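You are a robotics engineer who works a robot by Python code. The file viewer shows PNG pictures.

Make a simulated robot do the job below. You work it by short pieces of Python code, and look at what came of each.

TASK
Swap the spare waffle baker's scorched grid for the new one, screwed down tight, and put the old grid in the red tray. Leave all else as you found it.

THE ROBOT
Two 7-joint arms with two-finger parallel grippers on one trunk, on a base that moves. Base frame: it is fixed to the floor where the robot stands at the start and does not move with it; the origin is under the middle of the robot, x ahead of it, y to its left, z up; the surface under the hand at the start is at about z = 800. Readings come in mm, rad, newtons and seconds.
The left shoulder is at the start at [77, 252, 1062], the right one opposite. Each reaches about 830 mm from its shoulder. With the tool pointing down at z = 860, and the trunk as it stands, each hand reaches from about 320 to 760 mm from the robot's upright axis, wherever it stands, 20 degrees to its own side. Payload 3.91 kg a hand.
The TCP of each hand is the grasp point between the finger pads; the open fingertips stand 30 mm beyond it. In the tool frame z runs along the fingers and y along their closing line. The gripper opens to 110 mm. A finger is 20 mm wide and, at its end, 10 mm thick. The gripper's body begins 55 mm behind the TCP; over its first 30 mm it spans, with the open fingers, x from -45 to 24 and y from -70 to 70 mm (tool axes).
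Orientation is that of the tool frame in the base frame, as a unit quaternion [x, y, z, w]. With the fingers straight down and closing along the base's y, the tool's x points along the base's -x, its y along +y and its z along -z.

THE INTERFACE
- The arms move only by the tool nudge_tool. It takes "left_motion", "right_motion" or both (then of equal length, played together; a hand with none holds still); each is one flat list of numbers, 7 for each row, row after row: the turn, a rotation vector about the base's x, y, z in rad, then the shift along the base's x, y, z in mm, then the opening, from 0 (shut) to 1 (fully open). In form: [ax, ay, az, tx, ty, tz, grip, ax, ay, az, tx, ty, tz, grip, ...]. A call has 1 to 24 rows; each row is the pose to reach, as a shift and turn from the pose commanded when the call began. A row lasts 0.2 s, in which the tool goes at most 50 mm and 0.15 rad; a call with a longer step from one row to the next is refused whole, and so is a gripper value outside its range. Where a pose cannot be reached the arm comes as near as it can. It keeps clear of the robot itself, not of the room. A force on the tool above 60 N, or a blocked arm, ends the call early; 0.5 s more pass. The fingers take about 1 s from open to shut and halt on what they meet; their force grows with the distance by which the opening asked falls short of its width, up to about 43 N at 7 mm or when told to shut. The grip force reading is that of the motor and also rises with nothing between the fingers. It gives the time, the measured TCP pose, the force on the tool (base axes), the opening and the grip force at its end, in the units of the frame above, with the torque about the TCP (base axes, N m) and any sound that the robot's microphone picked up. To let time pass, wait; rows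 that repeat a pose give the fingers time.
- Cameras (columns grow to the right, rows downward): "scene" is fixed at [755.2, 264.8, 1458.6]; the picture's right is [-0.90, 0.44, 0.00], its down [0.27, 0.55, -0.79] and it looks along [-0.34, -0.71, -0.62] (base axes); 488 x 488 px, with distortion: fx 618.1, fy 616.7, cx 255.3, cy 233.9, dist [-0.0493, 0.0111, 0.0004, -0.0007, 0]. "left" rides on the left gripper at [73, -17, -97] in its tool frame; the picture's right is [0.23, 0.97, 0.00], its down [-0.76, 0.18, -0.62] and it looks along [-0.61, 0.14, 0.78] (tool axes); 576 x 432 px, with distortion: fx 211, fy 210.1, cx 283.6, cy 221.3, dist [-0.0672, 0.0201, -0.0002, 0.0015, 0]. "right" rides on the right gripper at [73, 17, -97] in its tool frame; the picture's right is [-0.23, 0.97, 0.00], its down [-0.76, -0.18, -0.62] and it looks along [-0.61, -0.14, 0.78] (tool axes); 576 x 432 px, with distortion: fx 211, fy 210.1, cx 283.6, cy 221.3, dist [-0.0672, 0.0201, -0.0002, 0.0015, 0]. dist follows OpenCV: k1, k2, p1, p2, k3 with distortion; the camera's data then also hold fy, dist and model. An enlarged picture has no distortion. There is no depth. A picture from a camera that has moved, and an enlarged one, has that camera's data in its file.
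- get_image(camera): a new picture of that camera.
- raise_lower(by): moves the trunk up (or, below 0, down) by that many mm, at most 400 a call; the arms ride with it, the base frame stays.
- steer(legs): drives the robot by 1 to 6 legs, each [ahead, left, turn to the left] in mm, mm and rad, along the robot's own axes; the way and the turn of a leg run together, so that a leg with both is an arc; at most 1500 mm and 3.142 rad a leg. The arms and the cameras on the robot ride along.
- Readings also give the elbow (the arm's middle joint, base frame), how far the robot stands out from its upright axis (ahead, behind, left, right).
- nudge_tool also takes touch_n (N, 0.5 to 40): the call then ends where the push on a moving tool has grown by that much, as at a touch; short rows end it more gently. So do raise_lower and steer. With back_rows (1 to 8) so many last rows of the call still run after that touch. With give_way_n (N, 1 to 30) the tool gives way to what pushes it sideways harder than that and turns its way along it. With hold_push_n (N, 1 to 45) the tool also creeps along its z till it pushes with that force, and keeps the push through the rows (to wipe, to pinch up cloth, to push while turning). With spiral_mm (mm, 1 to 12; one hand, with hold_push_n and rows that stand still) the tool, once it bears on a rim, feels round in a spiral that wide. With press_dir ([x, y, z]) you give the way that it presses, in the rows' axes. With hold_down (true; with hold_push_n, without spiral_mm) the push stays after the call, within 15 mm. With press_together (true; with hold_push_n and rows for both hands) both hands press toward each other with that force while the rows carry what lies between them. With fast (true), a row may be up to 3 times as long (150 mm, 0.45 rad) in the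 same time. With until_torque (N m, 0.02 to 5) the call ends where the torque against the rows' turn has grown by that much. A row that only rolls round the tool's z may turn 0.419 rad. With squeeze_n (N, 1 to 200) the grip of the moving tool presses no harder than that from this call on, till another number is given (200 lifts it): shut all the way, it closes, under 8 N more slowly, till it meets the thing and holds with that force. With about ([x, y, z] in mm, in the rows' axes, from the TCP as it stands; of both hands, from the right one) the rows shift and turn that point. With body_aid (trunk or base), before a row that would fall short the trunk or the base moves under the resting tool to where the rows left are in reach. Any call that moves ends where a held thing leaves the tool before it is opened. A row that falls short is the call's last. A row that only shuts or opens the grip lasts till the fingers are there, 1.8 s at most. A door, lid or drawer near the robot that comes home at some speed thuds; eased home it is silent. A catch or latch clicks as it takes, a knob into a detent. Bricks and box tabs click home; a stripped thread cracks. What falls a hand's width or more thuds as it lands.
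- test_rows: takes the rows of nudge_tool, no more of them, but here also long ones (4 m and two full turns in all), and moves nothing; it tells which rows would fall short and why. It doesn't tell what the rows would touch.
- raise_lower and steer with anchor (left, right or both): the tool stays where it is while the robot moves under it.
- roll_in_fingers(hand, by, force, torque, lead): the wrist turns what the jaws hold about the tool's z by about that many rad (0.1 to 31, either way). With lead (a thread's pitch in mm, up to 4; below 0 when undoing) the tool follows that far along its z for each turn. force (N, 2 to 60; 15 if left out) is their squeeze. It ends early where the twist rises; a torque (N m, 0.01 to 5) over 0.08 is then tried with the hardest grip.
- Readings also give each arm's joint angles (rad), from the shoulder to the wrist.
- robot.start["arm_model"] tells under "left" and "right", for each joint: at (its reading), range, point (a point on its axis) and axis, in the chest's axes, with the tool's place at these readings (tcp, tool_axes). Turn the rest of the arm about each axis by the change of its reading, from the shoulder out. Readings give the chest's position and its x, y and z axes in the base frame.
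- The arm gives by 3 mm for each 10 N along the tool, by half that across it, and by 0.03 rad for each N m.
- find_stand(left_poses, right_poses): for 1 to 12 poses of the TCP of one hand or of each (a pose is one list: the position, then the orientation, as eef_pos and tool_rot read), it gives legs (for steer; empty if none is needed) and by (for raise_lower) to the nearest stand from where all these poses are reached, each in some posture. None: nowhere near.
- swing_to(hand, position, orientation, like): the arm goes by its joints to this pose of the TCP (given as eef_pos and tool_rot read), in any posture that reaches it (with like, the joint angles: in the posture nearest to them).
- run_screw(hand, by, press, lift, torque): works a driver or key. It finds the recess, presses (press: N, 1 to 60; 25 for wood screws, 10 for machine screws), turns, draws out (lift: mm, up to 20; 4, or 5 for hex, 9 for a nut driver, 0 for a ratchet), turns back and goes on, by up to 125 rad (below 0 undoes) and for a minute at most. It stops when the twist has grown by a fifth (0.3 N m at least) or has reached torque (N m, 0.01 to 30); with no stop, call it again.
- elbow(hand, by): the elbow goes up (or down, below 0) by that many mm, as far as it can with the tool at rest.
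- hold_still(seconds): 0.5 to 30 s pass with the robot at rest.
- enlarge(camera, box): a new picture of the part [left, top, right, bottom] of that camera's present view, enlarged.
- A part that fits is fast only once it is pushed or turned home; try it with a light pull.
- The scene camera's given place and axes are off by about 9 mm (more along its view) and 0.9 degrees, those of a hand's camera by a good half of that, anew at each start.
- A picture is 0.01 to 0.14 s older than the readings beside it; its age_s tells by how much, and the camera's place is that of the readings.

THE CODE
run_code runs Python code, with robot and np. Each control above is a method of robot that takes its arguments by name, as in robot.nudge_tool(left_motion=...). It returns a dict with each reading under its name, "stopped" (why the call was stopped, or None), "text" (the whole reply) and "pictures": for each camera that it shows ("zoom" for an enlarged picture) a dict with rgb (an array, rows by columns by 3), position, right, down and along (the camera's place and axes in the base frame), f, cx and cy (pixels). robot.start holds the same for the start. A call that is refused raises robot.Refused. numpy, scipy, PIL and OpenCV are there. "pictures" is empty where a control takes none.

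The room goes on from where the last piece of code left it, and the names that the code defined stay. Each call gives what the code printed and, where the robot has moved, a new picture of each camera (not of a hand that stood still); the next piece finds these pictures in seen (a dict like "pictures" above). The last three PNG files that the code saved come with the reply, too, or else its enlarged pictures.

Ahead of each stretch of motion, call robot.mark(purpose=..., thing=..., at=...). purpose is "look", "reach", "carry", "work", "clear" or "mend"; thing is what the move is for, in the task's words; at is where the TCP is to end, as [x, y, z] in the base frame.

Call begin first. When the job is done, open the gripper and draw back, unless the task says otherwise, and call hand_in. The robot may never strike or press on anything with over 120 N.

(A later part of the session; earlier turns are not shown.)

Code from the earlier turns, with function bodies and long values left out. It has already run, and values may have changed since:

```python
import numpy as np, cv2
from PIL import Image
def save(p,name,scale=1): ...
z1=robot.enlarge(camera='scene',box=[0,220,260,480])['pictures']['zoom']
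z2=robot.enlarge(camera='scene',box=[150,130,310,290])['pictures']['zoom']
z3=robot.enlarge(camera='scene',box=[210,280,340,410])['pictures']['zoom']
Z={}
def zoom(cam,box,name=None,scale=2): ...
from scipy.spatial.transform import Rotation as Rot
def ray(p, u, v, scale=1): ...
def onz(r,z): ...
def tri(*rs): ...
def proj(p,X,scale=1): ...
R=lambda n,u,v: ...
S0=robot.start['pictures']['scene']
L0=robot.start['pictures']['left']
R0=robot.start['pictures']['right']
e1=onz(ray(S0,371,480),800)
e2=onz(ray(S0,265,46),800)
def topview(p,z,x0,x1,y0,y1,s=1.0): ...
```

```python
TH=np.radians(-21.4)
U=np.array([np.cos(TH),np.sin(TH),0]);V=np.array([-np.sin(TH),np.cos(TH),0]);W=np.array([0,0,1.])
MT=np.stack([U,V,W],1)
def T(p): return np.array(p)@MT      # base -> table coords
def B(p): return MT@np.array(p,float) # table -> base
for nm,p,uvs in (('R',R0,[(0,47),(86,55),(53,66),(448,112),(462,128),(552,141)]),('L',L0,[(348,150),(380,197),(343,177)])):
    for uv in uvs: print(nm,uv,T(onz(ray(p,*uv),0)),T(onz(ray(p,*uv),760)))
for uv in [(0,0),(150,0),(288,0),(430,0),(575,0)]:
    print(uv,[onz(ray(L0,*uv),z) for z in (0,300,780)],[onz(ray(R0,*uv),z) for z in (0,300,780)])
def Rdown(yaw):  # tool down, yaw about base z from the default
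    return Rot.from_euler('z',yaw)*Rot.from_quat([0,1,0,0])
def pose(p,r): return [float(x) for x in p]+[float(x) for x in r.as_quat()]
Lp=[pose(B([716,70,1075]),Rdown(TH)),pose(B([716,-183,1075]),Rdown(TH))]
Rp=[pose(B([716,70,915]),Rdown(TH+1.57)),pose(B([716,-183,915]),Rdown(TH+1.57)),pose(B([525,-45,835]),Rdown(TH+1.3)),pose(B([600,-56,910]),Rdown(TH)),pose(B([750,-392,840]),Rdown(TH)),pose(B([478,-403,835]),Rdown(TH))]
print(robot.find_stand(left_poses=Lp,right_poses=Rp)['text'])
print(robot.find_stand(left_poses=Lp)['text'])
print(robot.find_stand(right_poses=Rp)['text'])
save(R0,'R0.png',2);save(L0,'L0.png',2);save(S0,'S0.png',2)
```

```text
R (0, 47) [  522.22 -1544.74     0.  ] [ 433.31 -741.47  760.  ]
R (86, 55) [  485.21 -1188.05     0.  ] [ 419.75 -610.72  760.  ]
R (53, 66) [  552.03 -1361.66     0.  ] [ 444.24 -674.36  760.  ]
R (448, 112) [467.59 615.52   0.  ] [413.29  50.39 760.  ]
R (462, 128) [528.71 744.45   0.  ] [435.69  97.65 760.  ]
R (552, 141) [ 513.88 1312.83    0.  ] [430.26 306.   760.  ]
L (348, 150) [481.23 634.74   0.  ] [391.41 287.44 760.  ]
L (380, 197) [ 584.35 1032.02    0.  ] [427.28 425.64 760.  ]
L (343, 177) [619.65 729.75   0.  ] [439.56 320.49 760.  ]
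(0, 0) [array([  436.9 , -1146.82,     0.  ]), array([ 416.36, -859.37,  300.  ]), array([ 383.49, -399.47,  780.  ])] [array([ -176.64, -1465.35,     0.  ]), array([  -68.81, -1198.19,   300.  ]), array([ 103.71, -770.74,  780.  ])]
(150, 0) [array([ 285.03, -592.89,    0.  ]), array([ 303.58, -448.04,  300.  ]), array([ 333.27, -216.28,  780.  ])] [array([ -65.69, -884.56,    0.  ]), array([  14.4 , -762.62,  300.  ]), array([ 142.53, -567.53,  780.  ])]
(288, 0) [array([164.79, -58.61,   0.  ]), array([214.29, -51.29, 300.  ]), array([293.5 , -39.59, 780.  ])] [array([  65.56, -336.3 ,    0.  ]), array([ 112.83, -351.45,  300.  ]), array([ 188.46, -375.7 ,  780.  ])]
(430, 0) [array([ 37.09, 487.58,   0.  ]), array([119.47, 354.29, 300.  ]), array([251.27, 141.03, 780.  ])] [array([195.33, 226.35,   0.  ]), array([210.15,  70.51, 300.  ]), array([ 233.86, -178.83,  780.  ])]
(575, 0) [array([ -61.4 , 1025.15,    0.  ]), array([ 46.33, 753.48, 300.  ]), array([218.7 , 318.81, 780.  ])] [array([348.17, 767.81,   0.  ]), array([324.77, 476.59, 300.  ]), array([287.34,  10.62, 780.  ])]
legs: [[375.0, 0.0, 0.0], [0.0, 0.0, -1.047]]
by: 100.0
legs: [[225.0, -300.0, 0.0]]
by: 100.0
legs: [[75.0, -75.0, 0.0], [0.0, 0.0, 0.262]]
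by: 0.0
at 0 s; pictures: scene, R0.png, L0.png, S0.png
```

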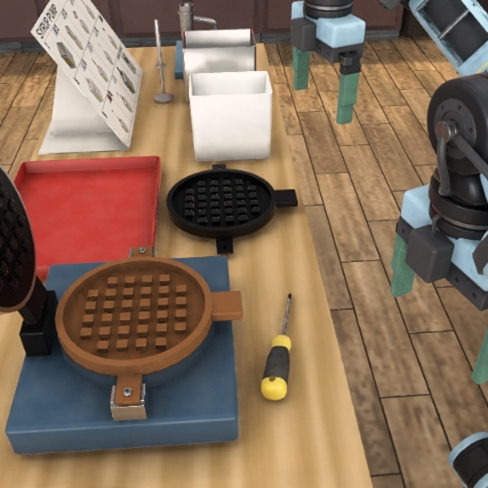

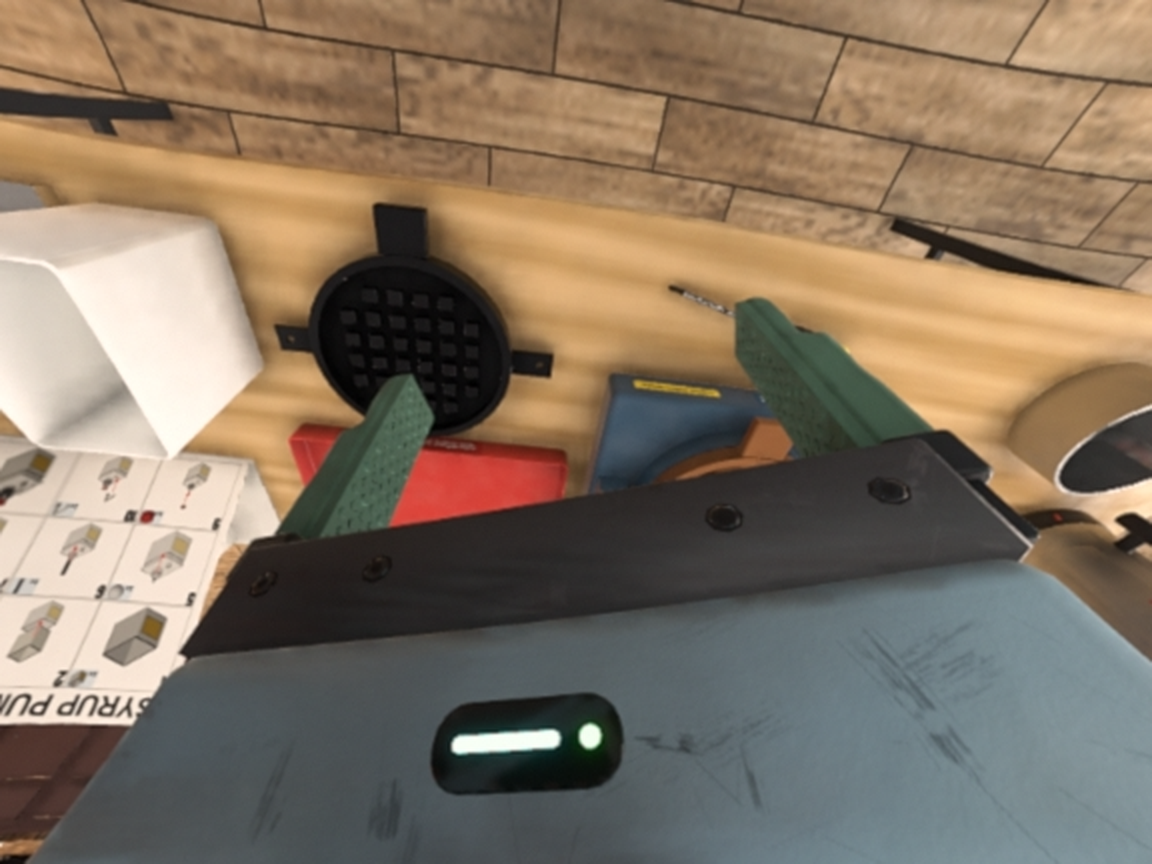

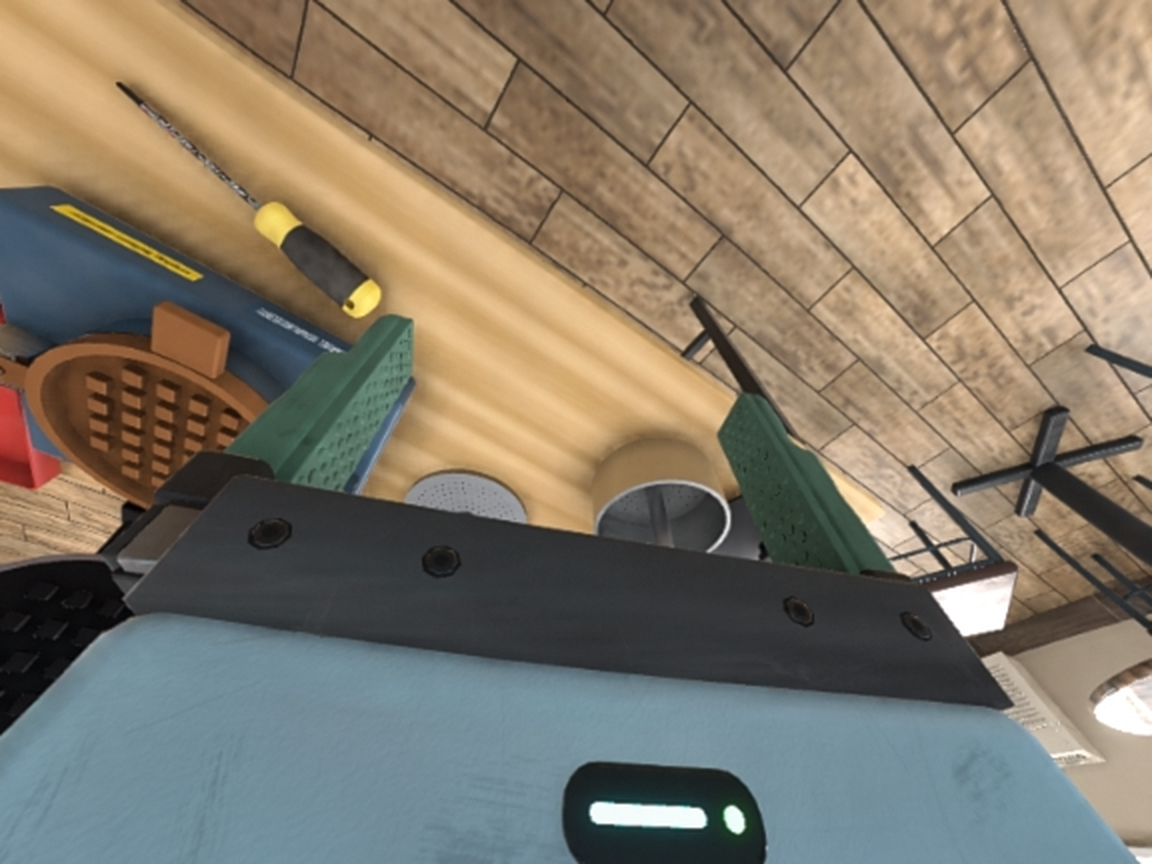

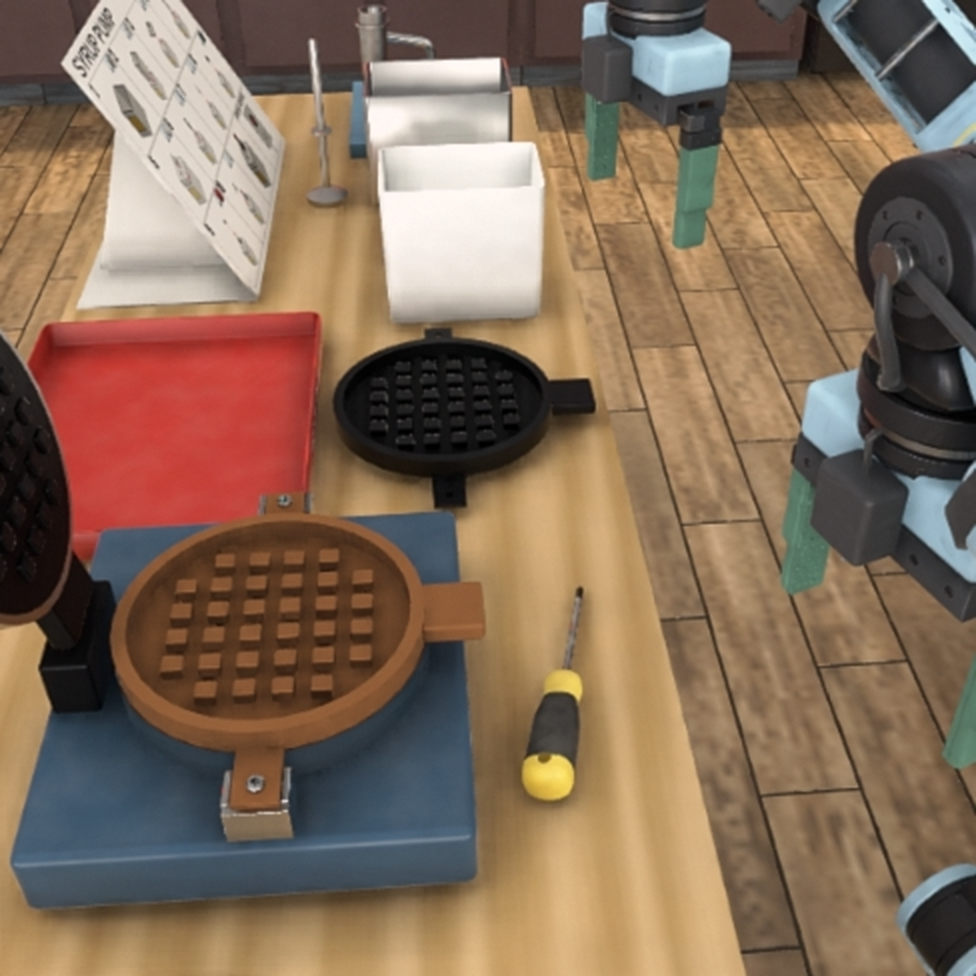

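```python
zoom('scene',[205,225,245,265],'nE')
zoom('scene',[262,178,306,222],'nH')
zoom('scene',[113,376,143,406],'sA2')
```

```text
at 0 s; pictures: nE.png, nH.png, sA2.png
```

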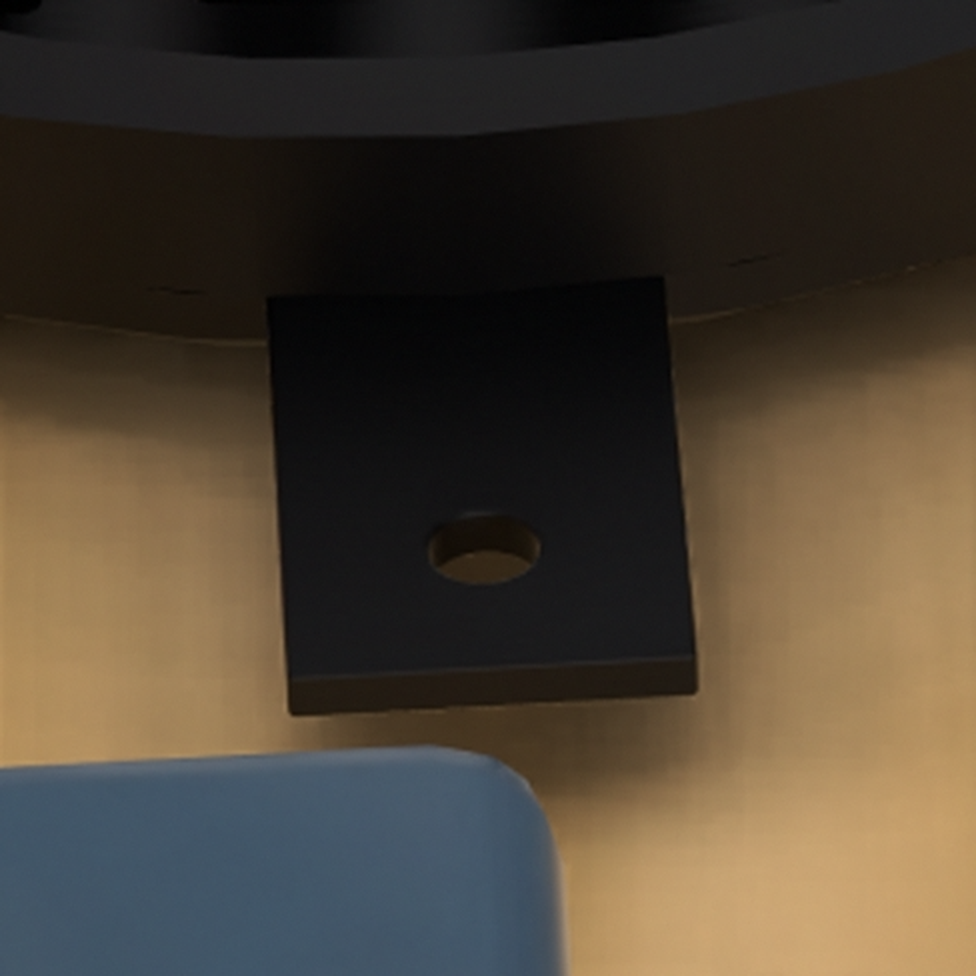

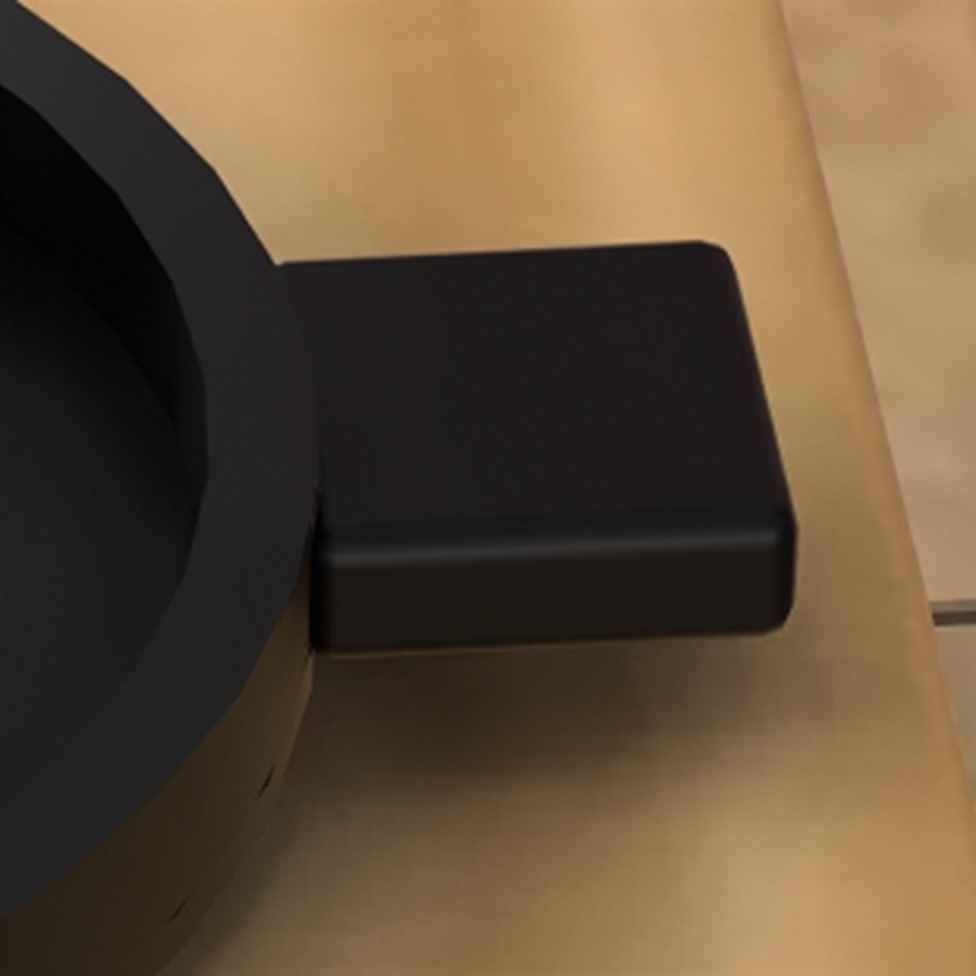

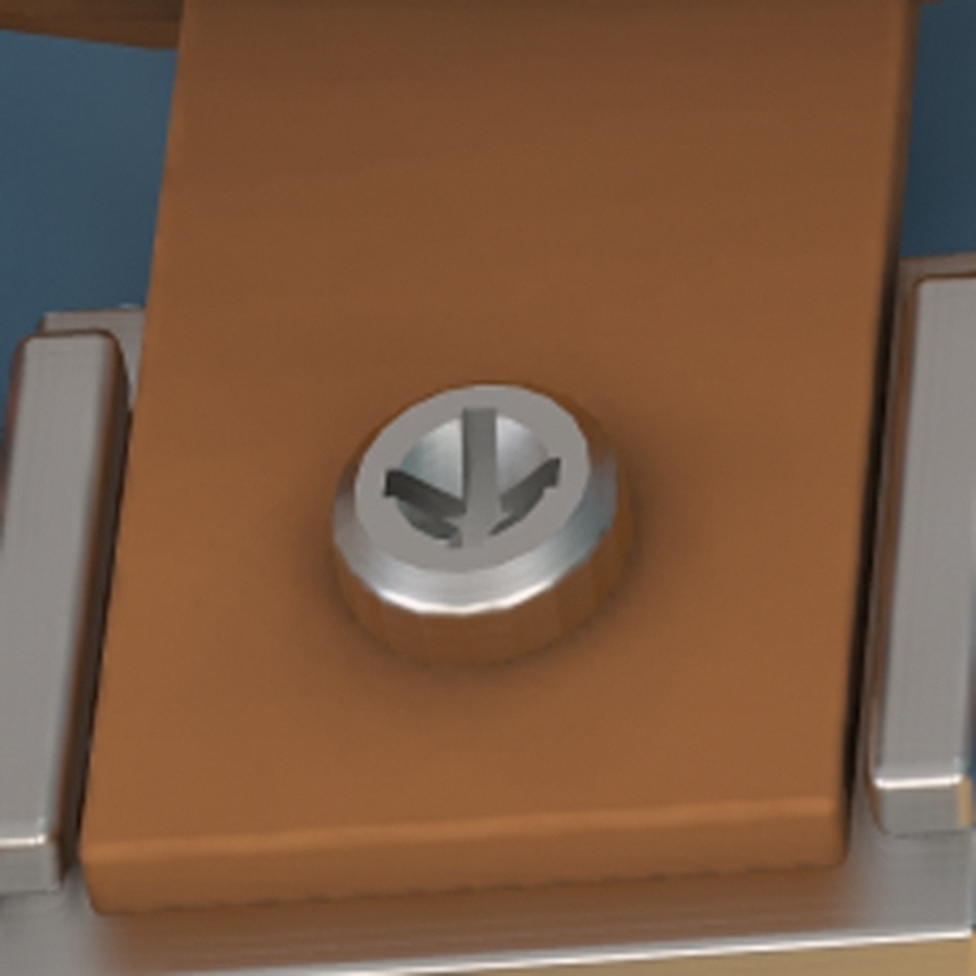

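```python
from scipy.optimize import least_squares
AM=robot.start['arm_model']
def rotm(a,t):
    a=a/np.linalg.norm(a);K=np.array([[0,-a[2],a[1]],[a[2],0,-a[0]],[-a[1],a[0],0]])
    return np.eye(3)+np.sin(t)*K+(1-np.cos(t))*K@K
AMn={h:{k:np.array(v,float) for k,v in AM[h].items()} for h in AM}
def fk(h,q,full=False):
    m=AMn[h];Rm=np.eye(3);t=np.zeros(3);pts=[];axs=[]
    for i in range(7):
        pts.append(Rm@m['point'][i]+t);axs.append(Rm@m['axis'][i])
        Ri=rotm(m['axis'][i],q[i]-m['at'][i]);ti=m['point'][i]-Ri@m['point'][i]
        t=Rm@ti+t;Rm=Rm@Ri
    p=Rm@m['tcp']+t;Rt=Rm@m['tool_axes'].T
    return (p,Rt,np.array(pts),np.array(axs)) if full else (p,Rt)
st=robot.start
C0=np.array(st['chest position']);CA0=np.array(st['chest axes']).T
for h in ('left','right'):
    p,Rt=fk(h,st[h+'_joint angles']);print(C0+CA0@p,Rot.from_matrix(CA0@Rt).as_quat())
def ik(h,P,Rb,chest,q0,it=80,center=0.3):
    C,CA=chest;p_t=CA.T@(np.array(P)-C);R_t=CA.T@Rb.as_matrix()
    lo,hi=AMn[h]['range'].T;q=np.clip(np.array(q0,float),lo,hi);mid=(lo+hi)/2;half=(hi-lo)/2
    for k in range(it):
        p,Rt,pts,axs=fk(h,q,True)
        e=np.r_[(p_t-p)/300,Rot.from_matrix(R_t@Rt.T).as_rotvec()]
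        J=np.vstack([np.cross(axs,p-pts).T/300,axs.T])
        Jp=J.T@np.linalg.inv(J@J.T+1e-3*np.eye(6))
        g=-((q-mid)/half)**7*center*(k<it-10)
        dq=Jp@e+(np.eye(7)-Jp@J)@g
        n=np.abs(dq).max()
        if n>0.3:dq*=0.3/n
        q=np.clip(q+dq,lo,hi)
    p,Rt,pts,axs=fk(h,q,True)
    err=np.linalg.norm(p_t-p)+300*np.linalg.norm(Rot.from_matrix(R_t@Rt.T).as_rotvec())
    return q,err,np.minimum(q-lo,hi-q).min(),C+CA@pts[3]
def chest_at(u,v,hd,dz):
    Rz=Rot.from_euler('z',hd).as_matrix()
    return B([u,v,0])+Rz@np.array([62,3,1072+dz]),Rz@CA0
qL0=st['left_joint angles'];qR0=st['right_joint angles']
keys=[('left','drvA',[716,70,1075],TH),('left','drvB',[716,-183,1075],TH-0.6),('right','scrA',[716,70,917],TH+1.57),('right','scrB',[716,-183,917],TH+1.57),
('right','pick',[525,-45,835],TH+1.33),('right','old',[600,-56,910],TH),('right','tray',[750,-392,840],TH),('right','new',[478,-403,835],TH)]
for stand in [(150,-80,TH,0),(150,-80,TH,100),(200,-80,TH,100),(200,-80,TH,50)]:
    print(stand);ch=chest_at(*stand)
    for h,n,p,y in keys:
        q,e,m,el=ik(h,B(p),Rdown(y),ch,qL0 if h=='left' else qR0)
        print('  ',n,q,round(e,1),round(m,2),T(el))
```

```text
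[ 431.49  -14.6  1066.87] [ 0.  1. -0.  0.]
[ 327.11 -414.   1101.43] [-0.  1. -0.  0.]
(150, -80, np.float64(-0.3735004599267865), 0)
   drvA [ 2.58  0.44 -1.65  1.34  1.94 -1.77  0.92] 0.0 0.24 [ 512.82  291.14 1193.8 ]
   drvB [ 2.53 -0.39 -1.57  0.43  1.86 -1.84  0.26] 0.0 0.01 [ 502.75   21.42 1175.65]
   scrA [-0.87  2.57  1.5   1.4   1.72 -1.51 -0.1 ] 535.1 0.0 [ 521.67 -485.12 1101.06]
   scrB [-0.81  2.57  1.41  1.52  1.76 -1.51 -0.5 ] 114.2 0.0 [ 519.17 -485.36 1115.72]
   pick [-1.02  2.57  1.47  2.05  1.51 -1.48  0.54] 267.3 0.0 [ 524.26 -485.19 1055.9 ]
   old [-0.83  2.57  1.49  1.83  1.72 -1.49  1.59] 248.6 0.0 [ 520.33 -485.13 1109.86]
   tray [-0.74  2.41  1.04  1.41  1.83 -1.26  0.59] 0.0 0.15 [ 488.74 -531.86 1116.01]
   new [-0.    1.95  0.29  2.49  1.52 -1.14  1.09] 0.0 0.02 [ 322.71 -635.56 1155.56]
(150, -80, np.float64(-0.3735004599267865), 100)
   drvA [ 2.4   0.51 -1.66  1.5   1.8  -1.63  0.99] 0.0 0.38 [ 524.07  310.41 1240.02]
   drvB [ 2.36 -0.24 -1.61  0.8   1.79 -1.66  0.44] 0.0 0.16 [ 537.05   66.14 1230.95]
   scrA [-1.04  2.57  1.46  1.42  1.55 -1.45 -0.06] 552.9 0.0 [ 523.97 -485.2  1147.2 ]
   scrB [-0.97  2.57  1.36  1.52  1.61 -1.37 -0.48] 123.5 0.0 [ 524.07 -485.62 1164.97]
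   pick [-1.15  2.57  1.36  1.99  1.28 -1.42  0.53] 294.9 0.0 [ 520.02 -485.63 1112.52]
   old [-1.06  2.57  1.45  1.83  1.48 -1.45  1.62] 263.8 0.0 [ 523.65 -485.24 1141.95]
   tray [-0.9   2.48  0.95  1.33  1.81 -1.06  0.57] 0.0 0.09 [ 506.12 -515.19 1173.4 ]
   new [ 1.06  1.32 -0.95  2.38  1.1  -1.44  1.01] 0.0 0.13 [ 294.6  -645.65 1077.2 ]
(200, -80, np.float64(-0.3735004599267865), 100)
   drvA [ 2.42  0.59 -1.64  1.73  1.82 -1.63  1.14] 0.0 0.38 [ 560.84  335.72 1240.9 ]
   drvB [ 2.39 -0.14 -1.6   1.12  1.83 -1.62  0.66] 0.0 0.26 [ 594.31   99.7  1241.95]
   scrA [-1.05  2.57  1.46  1.56  1.53 -1.46  0.06] 520.4 0.0 [ 573.92 -485.2  1146.24]
   scrB [-0.94  2.57  1.32  1.73  1.6  -1.34 -0.33] 71.9 0.0 [ 573.67 -485.85 1174.49]
   pick [-1.15  2.57  1.33  2.13  1.23 -1.44  0.7 ] 304.5 0.0 [ 569.82 -485.78 1111.8 ]
   old [-1.07  2.57  1.45  1.98  1.46 -1.47  1.77] 251.6 0.0 [ 573.39 -485.24 1138.27]
   tray [-0.81  2.38  0.85  1.58  1.74 -1.    0.72] 0.0 0.18 [ 534.85 -541.47 1193.07]
   new [ 0.72  1.41 -0.71  2.51  1.02 -1.4   1.07] 8.3 0.0 [ 312.6  -654.44 1093.41]
(200, -80, np.float64(-0.3735004599267865), 50)
   drvA [ 2.5   0.57 -1.62  1.67  1.9  -1.7   1.11] 0.0 0.31 [ 555.61  329.36 1217.41]
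   drvB [ 2.48 -0.16 -1.58  1.04  1.89 -1.69  0.62] 0.0 0.24 [ 584.     92.26 1219.59]
   scrA [-0.95  2.57  1.49  1.56  1.63 -1.48  0.05] 508.9 0.0 [ 573.99 -485.15 1125.65]
   scrB [-0.85  2.57  1.35  1.74  1.69 -1.41 -0.34] 63.9 0.0 [ 571.29 -485.65 1151.71]
   pick [-1.15  2.57  1.43  2.17  1.34 -1.52  0.7 ] 287.6 0.0 [ 570.53 -485.31 1064.6 ]
   old [-0.95  2.57  1.48  2.    1.59 -1.47  1.77] 242.5 0.0 [ 573.94 -485.17 1126.49]
   tray [-0.72  2.34  0.89  1.63  1.76 -1.1   0.72] 0.0 0.23 [ 522.42 -551.7  1163.89]
   new [ 0.75  1.5  -0.57  2.51  1.2  -1.44  1.09] 59.9 0.0 [ 311.44 -659.62 1075.35]
at 0 s; pictures: none, as the robot has not moved
```

```python
qS=[2.0,0.4,-1.3,1.6,1.7,-1.7,1.0]
def Rtool(z,x):
    z=np.array(z,float);z/=np.linalg.norm(z);x=np.array(x,float);x=x-z*(x@z);x/=np.linalg.norm(x)
    return Rot.from_matrix(np.stack([x,np.cross(z,x),z],1))
keys=[('left','drvA',[716,70,1075],TH),('left','drvB',[716,-183,1075],TH-0.6),('right','scrA',[716,70,917],TH+1.57),('right','scrB',[716,-183,917],TH+1.57),
('right','pick',[525,-45,835],TH+1.33),('right','old',[600,-56,910],TH),('right','oldup',[600,-56,980],TH),('right','tray',[750,-392,840],TH),('right','new',[478,-403,835],TH),('right','newup',[478,-403,960],TH),
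('right','nh1',[595,-275,850],TH+1.57),('right','nh2',[595,-531,850],TH+1.57),('right','th1',[868,-265,850],TH+1.57),('right','th2',[868,-519,850],TH+1.57)]
for stand in [(170,-40,TH,0),(200,-40,TH,0),(200,-40,TH,60),(220,-60,TH,60),(180,-100,TH+0.2,30)]:
    print(stand);ch=chest_at(*stand)
    for h,n,p,y in keys:
        q,e,m,el=ik(h,B(p),Rdown(y),ch,qS)
        print('  ',n,q,round(e,1),round(m,2),T(el))
```

```text
(170, -40, np.float64(-0.3735004599267865), 0)
   drvA [ 2.58  0.39 -1.62  1.39  1.96 -1.76  1.03] 0.0 0.25 [ 538.22  312.9  1196.83]
   drvB [ 2.54 -0.4  -1.53  0.32  1.84 -1.85  0.27] 95.7 0.0 [ 519.35   57.35 1178.18]
   scrA [ 2.26 -0.18 -1.62  1.    1.72 -1.58 -0.4 ] 0.0 0.23 [ 568.85 -201.12 1101.08]
   scrB [ 2.3   0.56 -1.66  1.64  1.71 -1.56 -0.49] 0.0 0.45 [ 543.89 -439.08 1107.42]
   pick [ 2.17  0.26 -1.72  2.1   1.53 -1.43  0.51] 0.0 0.41 [ 578.13 -345.7  1069.45]
   old [ 2.31  0.31 -1.64  1.89  1.72 -1.5   1.57] 0.0 0.5 [ 570.15 -362.78 1116.32]
   oldup [ 2.43  0.31 -1.57  1.84  1.87 -1.59  1.54] 0.0 0.42 [ 560.8  -361.86 1156.62]
   tray [ 2.09  0.91 -1.6   1.48  1.55 -1.51  0.57] 0.0 0.5 [ 476.54 -533.42 1050.81]
   new [ 1.63  1.62 -1.23  2.5   1.45 -1.46  0.9 ] 0.0 0.01 [ 264.89 -622.76 1064.  ]
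   newup [ 1.91  1.58 -0.98  2.46  1.86 -1.8   0.92] 0.0 0.05 [ 274.77 -621.96 1072.63]
   nh1 [ 2.13  0.99 -1.64  2.19  1.53 -1.51 -0.37] 0.0 0.32 [ 457.1  -550.37 1058.8 ]
   nh2 [ 1.81  1.51 -1.3   1.9   1.54 -1.53 -1.18] 0.0 0.47 [ 299.59 -619.19 1052.95]
   th1 [ 2.1   0.31 -1.57  0.72  1.56 -1.54 -1.16] 0.0 0.47 [ 574.99 -361.18 1050.18]
   th2 [ 2.09  0.39 -1.39  0.07  1.4  -1.54 -1.89] 20.8 0.04 [ 567.87 -388.34 1053.71]
(200, -40, np.float64(-0.3735004599267865), 0)
   drvA [ 2.58  0.44 -1.59  1.53  1.97 -1.76  1.13] 0.0 0.25 [ 562.19  328.83 1197.12]
   drvB [ 2.56 -0.38 -1.55  0.66  1.92 -1.8   0.48] 0.0 0.03 [ 550.46   65.04 1185.49]
   scrA [ 2.28 -0.13 -1.63  1.17  1.73 -1.56 -0.28] 0.0 0.27 [ 602.03 -216.72 1106.42]
   scrB [ 2.31  0.6  -1.66  1.77  1.71 -1.55 -0.41] 0.0 0.45 [ 566.35 -452.81 1108.3 ]
   pick [ 2.18  0.24 -1.73  2.19  1.52 -1.42  0.62] 0.0 0.33 [ 609.28 -338.22 1071.29]
   old [ 2.32  0.32 -1.63  1.99  1.73 -1.5   1.67] 0.0 0.51 [ 599.44 -364.1  1118.62]
   oldup [ 2.43  0.32 -1.54  1.94  1.88 -1.58  1.63] 0.0 0.43 [ 589.66 -364.27 1158.43]
   tray [ 2.09  0.99 -1.6   1.63  1.54 -1.51  0.64] 0.0 0.5 [ 486.24 -550.84 1050.47]
   new [ 1.54  1.72 -1.18  2.51  1.44 -1.39  0.9 ] 52.7 0.0 [ 267.07 -622.23 1083.15]
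   newup [ 1.39  1.77 -0.49  2.51  1.93 -1.65  0.87] 20.2 0.0 [ 259.24 -618.14 1115.51]
   nh1 [ 2.12  1.03 -1.64  2.3   1.52 -1.52 -0.3 ] 0.0 0.21 [ 475.73 -559.02 1057.54]
   nh2 [ 1.69  1.6  -1.2   1.99  1.55 -1.5  -1.17] 0.0 0.51 [ 301.17 -622.41 1062.77]
   th1 [ 2.12  0.44 -1.61  1.    1.59 -1.52 -1.01] 0.0 0.49 [ 592.74 -403.6  1055.04]
   th2 [ 2.08  0.63 -1.5   0.54  1.51 -1.55 -1.66] 0.0 0.45 [ 564.96 -461.17 1047.28]
(200, -40, np.float64(-0.3735004599267865), 60)
   drvA [ 2.48  0.47 -1.61  1.63  1.89 -1.67  1.17] 0.0 0.34 [ 570.78  339.53 1225.97]
   drvB [ 2.45 -0.31 -1.57  0.85  1.86 -1.7   0.57] 0.0 0.09 [ 571.49   85.58 1217.75]
   scrA [ 2.15 -0.13 -1.65  1.18  1.62 -1.5  -0.27] 0.0 0.28 [ 605.28 -217.37 1125.78]
   scrB [ 2.18  0.6  -1.67  1.78  1.59 -1.49 -0.4 ] 0.0 0.52 [ 569.6  -453.51 1131.19]
   pick [ 2.02  0.23 -1.8   2.14  1.34 -1.42  0.61] 0.0 0.37 [ 606.63 -337.84 1077.96]
   old [ 2.2   0.31 -1.7   2.    1.58 -1.45  1.68] 0.0 0.51 [ 604.52 -362.32 1137.75]
   oldup [ 2.33  0.32 -1.62  1.99  1.75 -1.51  1.66] 0.0 0.5 [ 598.24 -364.31 1184.74]
   tray [ 1.92  0.97 -1.54  1.59  1.45 -1.43  0.63] 0.0 0.58 [ 487.24 -546.6  1077.66]
   new [ 1.43  1.65 -1.33  2.51  1.21 -1.27  0.95] 16.7 0.0 [ 285.92 -623.06 1124.91]
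   newup [ 1.52  1.76 -0.88  2.51  1.71 -1.53  0.87] 52.1 0.0 [ 257.47 -620.24 1159.75]
   nh1 [ 1.94  1.02 -1.63  2.27  1.34 -1.46 -0.31] 0.0 0.25 [ 475.04 -556.41 1080.23]
   nh2 [ 1.6   1.57 -1.29  1.96  1.47 -1.34 -1.16] 0.0 0.55 [ 309.27 -621.67 1113.15]
   th1 [ 1.99  0.42 -1.56  0.96  1.49 -1.46 -1.02] 0.0 0.55 [ 591.87 -397.54 1077.29]
   th2 [ 1.96  0.58 -1.4   0.44  1.44 -1.47 -1.71] 0.0 0.41 [ 570.18 -446.08 1074.97]
(220, -60, np.float64(-0.3735004599267865), 60)
   drvA [ 2.49  0.55 -1.6   1.74  1.9  -1.67  1.2 ] 0.0 0.33 [ 579.76  343.93 1224.24]
   drvB [ 2.46 -0.19 -1.57  1.07  1.89 -1.67  0.68] 0.0 0.21 [ 602.29  101.16 1225.27]
   scrA [ 2.15 -0.17 -1.65  1.19  1.62 -1.51 -0.21] 0.0 0.23 [ 621.85 -223.23 1125.7 ]
   scrB [ 2.18  0.58 -1.68  1.84  1.59 -1.48 -0.31] 0.0 0.52 [ 594.07 -465.24 1132.88]
   pick [ 2.03  0.15 -1.81  2.14  1.34 -1.42  0.69] 0.0 0.37 [ 629.57 -330.43 1078.1 ]
   old [ 2.2   0.25 -1.7   2.01  1.58 -1.44  1.76] 0.0 0.5 [ 628.53 -360.8  1139.53]
   oldup [ 2.34  0.25 -1.61  2.    1.76 -1.5   1.74] 0.0 0.51 [ 621.98 -363.41 1187.1 ]
   tray [ 1.92  0.99 -1.55  1.7   1.43 -1.43  0.72] 0.0 0.58 [ 502.69 -570.24 1077.84]
   new [ 1.4   1.65 -1.34  2.51  1.15 -1.29  1.05] 75.4 0.0 [ 306.82 -643.06 1123.52]
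   newup [ 1.52  1.78 -0.86  2.51  1.72 -1.51  0.95] 109.6 0.0 [ 272.42 -639.38 1163.79]
   nh1 [ 1.95  0.98 -1.66  2.33  1.32 -1.47 -0.2 ] 0.0 0.18 [ 506.06 -567.82 1079.33]
   nh2 [ 1.57  1.6  -1.28  2.07  1.45 -1.32 -1.09] 0.0 0.44 [ 318.42 -642.58 1119.14]
   th1 [ 2.    0.45 -1.59  1.1   1.5  -1.45 -0.91] 0.0 0.56 [ 608.55 -427.35 1079.13]
   th2 [ 1.96  0.74 -1.48  0.81  1.5  -1.46 -1.5 ] 0.0 0.55 [ 561.73 -510.5  1076.74]
(180, -100, np.float64(-0.17350045992678648), 30)
   drvA [ 2.52  0.25 -1.63  1.3   1.92 -1.71  0.86] 0.0 0.3 [ 496.21  280.21 1212.49]
   drvB [ 2.51 -0.4  -1.54  0.48  1.87 -1.78  0.25] 116.4 0.0 [ 506.37   65.48 1199.99]
   scrA [ 2.21 -0.03 -1.65  1.14  1.68 -1.53 -0.21] 0.0 0.37 [ 623.39 -224.19 1115.5 ]
   scrB [ 2.24  0.73 -1.66  1.85  1.64 -1.53 -0.26] 0.0 0.48 [ 607.58 -471.69 1116.9 ]
   pick [ 2.1   0.28 -1.76  2.13  1.44 -1.42  0.73] 0.0 0.38 [ 640.55 -326.81 1074.6 ]
   old [ 2.26  0.39 -1.67  1.99  1.65 -1.48  1.79] 0.0 0.53 [ 637.43 -361.21 1126.95]
   oldup [ 2.39  0.39 -1.6   1.96  1.81 -1.55  1.76] 0.0 0.46 [ 629.69 -363.24 1170.03]
   tray [ 1.94  1.18 -1.51  1.77  1.48 -1.47  0.79] 0.0 0.54 [ 514.58 -588.62 1063.81]
   new [ 1.41  1.85 -1.29  2.51  1.25 -1.23  1.15] 139.8 0.0 [ 330.42 -658.11 1139.95]
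   newup [ 1.46  2.04 -0.71  2.51  1.9  -1.41  0.98] 131.1 0.0 [ 280.77 -645.89 1192.1 ]
   nh1 [ 2.    1.12 -1.61  2.37  1.41 -1.5  -0.11] 0.0 0.14 [ 530.4  -575.49 1067.  ]
   nh2 [ 1.51  1.83 -1.24  2.16  1.55 -1.26 -1.02] 0.0 0.36 [ 330.42 -658.94 1134.02]
   th1 [ 2.05  0.65 -1.59  1.17  1.54 -1.48 -0.85] 0.0 0.53 [ 619.06 -445.09 1068.18]
   th2 [ 2.    0.99 -1.5   0.97  1.53 -1.49 -1.39] 0.0 0.51 [ 561.37 -543.19 1064.78]
at 0 s; pictures: none, as the robot has not moved
```

```python
import time
keys2=[('left','drvB',[716,-183,1080],TH-0.6),('right','scrA',[716,70,930],TH+1.57),('right','new',[485,-403,835],TH),('right','newup',[520,-380,960],TH),('right','pick',[525,-45,835],TH+1.33)]
res=[];t0=time.time()
for hd in (-0.1,-0.25,-0.4):
  for u in (200,230):
    for v in (-40,0,40,80):
        ch=chest_at(u,v,TH+hd,0);ms=[]
        for h,n,p,y in keys2:
            q,e,m,el=ik(h,B(p),Rdown(y),ch,qS,it=30)
            ms.append(round(m-e/200,2))
        res.append((min(ms),hd,u,v,ms))
res.sort(reverse=True)
for r in res[:14]:print(r[1:4],np.array(r[4]))
print(time.time()-t0)
```

```text
(-0.25, 230, 40) [0.2  0.19 0.17 0.23 0.27]
(-0.25, 200, 40) [0.15 0.14 0.25 0.25 0.36]
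(-0.4, 230, 80) [0.22 0.1  0.37 0.28 0.33]
(-0.25, 230, 0) [0.25 0.07 0.09 0.2  0.35]
(-0.1, 200, 0) [0.02 0.25 0.07 0.18 0.32]
(-0.4, 200, 80) [0.2  0.02 0.46 0.3  0.43]
(-0.1, 200, -40) [0.22 0.11 0.01 0.13 0.41]
(-0.25, 200, 0) [0.23 0.   0.18 0.28 0.45]
(-0.1, 230, 0) [ 0.1   0.29 -0.04  0.09  0.23]
(-0.25, 230, 80) [-0.11  0.31  0.26  0.21  0.2 ]
(-0.4, 230, 40) [ 0.25 -0.12  0.28  0.3   0.39]
(-0.1, 230, -40) [ 0.24  0.16 -0.27  0.03  0.33]
(-0.25, 230, -40) [ 0.26 -0.31  0.03  0.15  0.38]
(-0.4, 200, 40) [ 0.23 -0.46  0.38  0.32  0.49]
0.8723278045654297
at 0 s; pictures: none, as the robot has not moved
```

```python
ch=chest_at(200,25,TH-0.22,0)
for h,n,p,y in keys:
    q,e,m,el=ik(h,B(p),Rdown(y),ch,qS);print('  ',n,q,round(e,1),round(m,2),T(el))
for tilt in (30,45):
  for G in ([535,-70,980],[560,-80,1020]):
    a=np.radians(tilt);dh=B([-0.24,-0.97,0]);d=dh*np.cos(a)-W*np.sin(a);zr=-dh*np.sin(a)-W*np.cos(a)
    g=B(G)
    q,e,m,el=ik('right',g-15*zr,Rtool(zr,d),ch,qS);print(tilt,G,'R',q,round(e,1),round(m,2),T(el))
    q,e,m,el=ik('left',g-48*d,Rtool(d,zr),ch,qS);print(tilt,G,'L',q,round(e,1),round(m,2),T(el))
print('ferrule',T(tri(R('z3',545,425),R('l1',630,368))[0]))
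print('butt centre',T(tri(R('z3',480,812),R('l1',876,584))[0]))
print('tip',T(tri(R('z3',598,98),R('l1',279,61))[0]))
print('basket',T(onz(ray(L0,330,237),800)),T(onz(ray(L0,232,252),800)))
print('lid edge',[T(o+d*(850-T(o)[0])/T(d)[0]) for o,d in [ray(S0,35,250),ray(S0,0,165),ray(S0,15,308)]])
```

```text
drvA [ 2.59  0.59 -1.58  1.68  1.98 -1.77  1.35] 0.0 0.23 [ 624.07  355.35 1191.62]
   drvB [ 2.55 -0.23 -1.58  0.75  1.93 -1.79  0.64] 0.0 0.17 [ 592.54   89.21 1188.11]
   scrA [ 2.27 -0.26 -1.61  1.07  1.73 -1.57 -0.47] 0.0 0.14 [ 551.18 -190.8  1103.4 ]
   scrB [ 2.3   0.42 -1.66  1.56  1.72 -1.55 -0.66] 0.0 0.46 [ 504.68 -407.8  1109.81]
   pick [ 2.18  0.22 -1.73  2.15  1.53 -1.42  0.38] 0.0 0.37 [ 536.38 -349.91 1070.99]
   old [ 2.31  0.24 -1.63  1.91  1.73 -1.5   1.43] 0.0 0.51 [ 529.05 -355.83 1118.3 ]
   oldup [ 2.43  0.24 -1.55  1.86  1.87 -1.58  1.4 ] 0.0 0.43 [ 519.58 -353.76 1158.55]
   tray [ 2.1   0.68 -1.62  1.27  1.57 -1.5   0.37] 0.0 0.51 [ 453.94 -476.22 1051.53]
   new [ 1.83  1.45 -1.38  2.33  1.47 -1.51  0.67] 0.0 0.18 [ 218.67 -568.98 1045.54]
   newup [ 2.26  1.42 -1.39  2.3   1.8  -1.79  0.68] 0.0 0.22 [ 228.29 -568.96 1077.03]
   nh1 [ 2.15  0.87 -1.66  2.09  1.54 -1.5  -0.57] 0.0 0.43 [ 403.73 -516.07 1062.33]
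   nh2 [ 2.04  1.24 -1.51  1.66  1.54 -1.54 -1.37] 0.0 0.47 [ 288.22 -562.69 1050.02]
   th1 [ 2.09 -0.12 -1.43  0.12  1.42 -1.54 -1.56] 4.5 0.08 [ 556.68 -239.05 1051.96]
   th2 [ 2.08  0.38 -1.44  0.39  1.43 -1.54 -1.78] 70.2 0.35 [ 514.11 -398.07 1047.1 ]
30 [535, -70, 980] R [ 2.14  0.62 -1.22  2.32  1.72 -1.31  0.19] 0.0 0.19 [ 466.8  -463.07 1073.38]
30 [535, -70, 980] L [ 1.7   0.75 -0.95  2.42  1.61 -0.97 -0.03] 0.0 0.1 [615.62 407.48 967.39]
30 [560, -80, 1020] R [ 2.2   0.61 -1.16  2.2   1.83 -1.37  0.1 ] 0.0 0.32 [ 467.06 -461.08 1091.67]
30 [560, -80, 1020] L [ 1.77  0.67 -0.87  2.3   1.71 -1.06 -0.05] 0.0 0.22 [630.8  384.   980.49]
45 [535, -70, 980] R [ 1.9   0.73 -1.07  2.41  1.63 -1.15  0.11] 0.0 0.1 [ 432.95 -490.55 1013.91]
45 [535, -70, 980] L [ 1.96  0.64 -1.06  2.34  1.67 -1.18  0.11] 0.0 0.17 [ 645.75  367.96 1026.33]
45 [560, -80, 1020] R [ 1.97  0.71 -1.    2.29  1.75 -1.21  0.04] 0.0 0.22 [ 441.38 -486.15 1031.98]
45 [560, -80, 1020] L [ 2.03  0.59 -1.    2.2   1.77 -1.25  0.05] 0.0 0.31 [ 652.47  352.21 1046.05]
ferrule [520.97 -64.1  811.95]
butt centre [542.98  26.11 816.3 ]
tip [ 498.78 -165.51  799.96]
basket [560.9  384.29 800.  ] [739.45 215.89 800.  ]
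lid edge [array([ 850.  , -132.14,  937.1 ]), array([ 850.  ,  -98.78, 1090.35]), array([850.  , -18.13, 941.37])]
at 0 s; pictures: none, as the robot has not moved
```

```python
LAST={}
def upd(r,show=True):
    global LAST
    LAST.update({k:v for k,v in r.items() if k!='pictures'})
    if show: print(r['text'])
    return r
upd(robot.start,False)
def leg_to(u,v,hd):
    x,y,h=LAST['robot x, y, heading'];d=B([u,v,0])[:2]-[x,y];th=hd-h
    c,s=np.cos(h),np.sin(h);d=np.array([c*d[0]+s*d[1],-s*d[0]+c*d[1]])
    if abs(th)>1e-3:
        Vm=np.array([[np.sin(th),-(1-np.cos(th))],[1-np.cos(th),np.sin(th)]])/th;d=np.linalg.solve(Vm,d)
    return [float(d[0]),float(d[1]),float(th)]
leg=leg_to(200,25,TH-0.22);print(leg)
def mark(purpose,thing,at): robot.mark(purpose=purpose,thing=thing,at=[round(float(a),1) for a in at])
mark('reach','screwdriver',B([524,-52,833]))
r=upd(robot.steer(legs=[leg]))
```

```text
[205.75665983062072, 13.24991128322713, -0.5955004599267865]
t: 2.4
left_eef_pos: [547.2, -301.9, 1066.8]
left_tool_rot: [0.294, 0.956, 0.0, 0.0]
left_force: [0.0, -0.4, 0.1]
left_ft_torque: [0.0, -0.04, -0.06]
left_grip_width: 110.1
left_grip_force: 0.1
left_joint angles: [2.311, 0.124, -1.176, 1.621, 1.782, -1.97, 1.574]
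left_elbow: [679.6, -55.8, 1130.7]
right_eef_pos: [236.8, -574.1, 1102.0]
right_tool_rot: [0.293, 0.956, -0.001, 0.0]
right_force: [-0.8, -0.6, -0.5]
right_ft_torque: [0.01, 0.02, 0.0]
right_grip_width: 110.0
right_grip_force: 0.1
right_joint angles: [0.813, 1.941, 0.297, 2.079, 2.176, -1.841, 0.6]
right_elbow: [-55.9, -551.0, 1193.4]
trunk travel left (down, up): [-325.0, 190.0]
robot x, y, heading: [198.2, -46.5, -0.597]
stands out: [490.0, 311.0, 331.0, 637.0]
chest position: [247.9, -79.0, 1072.0]
chest axes: [[0.6992, -0.4751, -0.5342], [0.562, 0.8272, 0.0], [0.4419, -0.3002, 0.8453]]
at 2 s; pictures: scene, right, left
```

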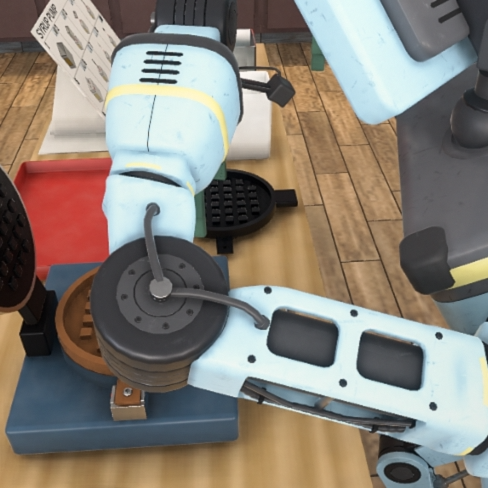

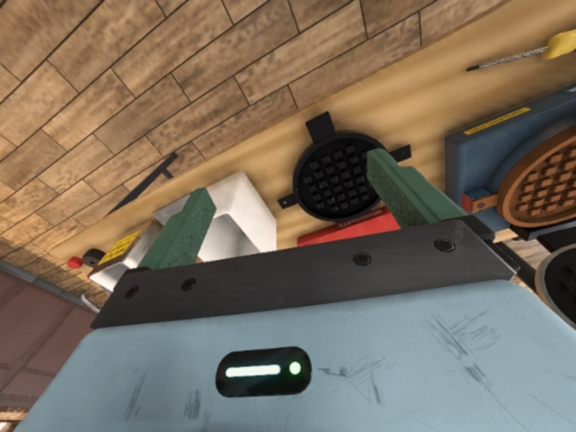

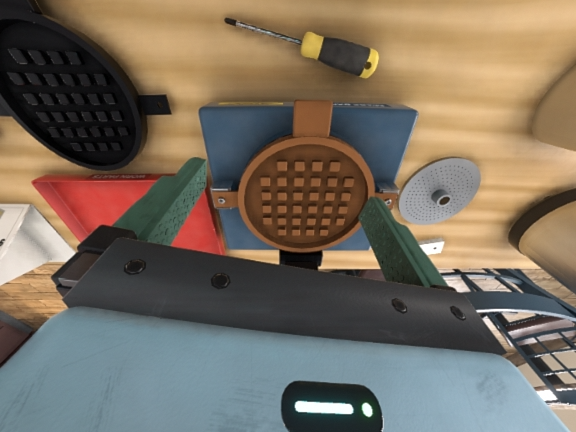

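```python
L1=seen['left'];R1=seen['right']
POSE={}
def cur(h): return np.array(LAST[h+'_eef_pos'],float),Rot.from_quat(LAST[h+'_tool_rot'])
for n in ('l1','l2','l3'): POSE[n]=('left',np.array(st['left_eef_pos']),Rot.from_quat(st['left_tool_rot']))
for n in ('r1','r2'): POSE[n]=('right',np.array(st['right_eef_pos']),Rot.from_quat(st['right_tool_rot']))
CAM={n:POSE[n][0] for n in POSE}
for n in Z: CAM.setdefault(n,'scene')
def zoom(cam,box,name=None,scale=2):
    z=robot.enlarge(camera=cam,box=[int(round(b)) for b in box])['pictures']['zoom']
    if name: save(z,name+'.png',scale); Z[name]=z; CAM[name]=cam
    return z
zoom('left',[340,170,480,275],'l4')
zoom('left',[190,90,430,270],'l5')
zoom('left',[215,0,395,135],'l6')
```

```text
at 2 s; pictures: l4.png, l5.png, l6.png
```

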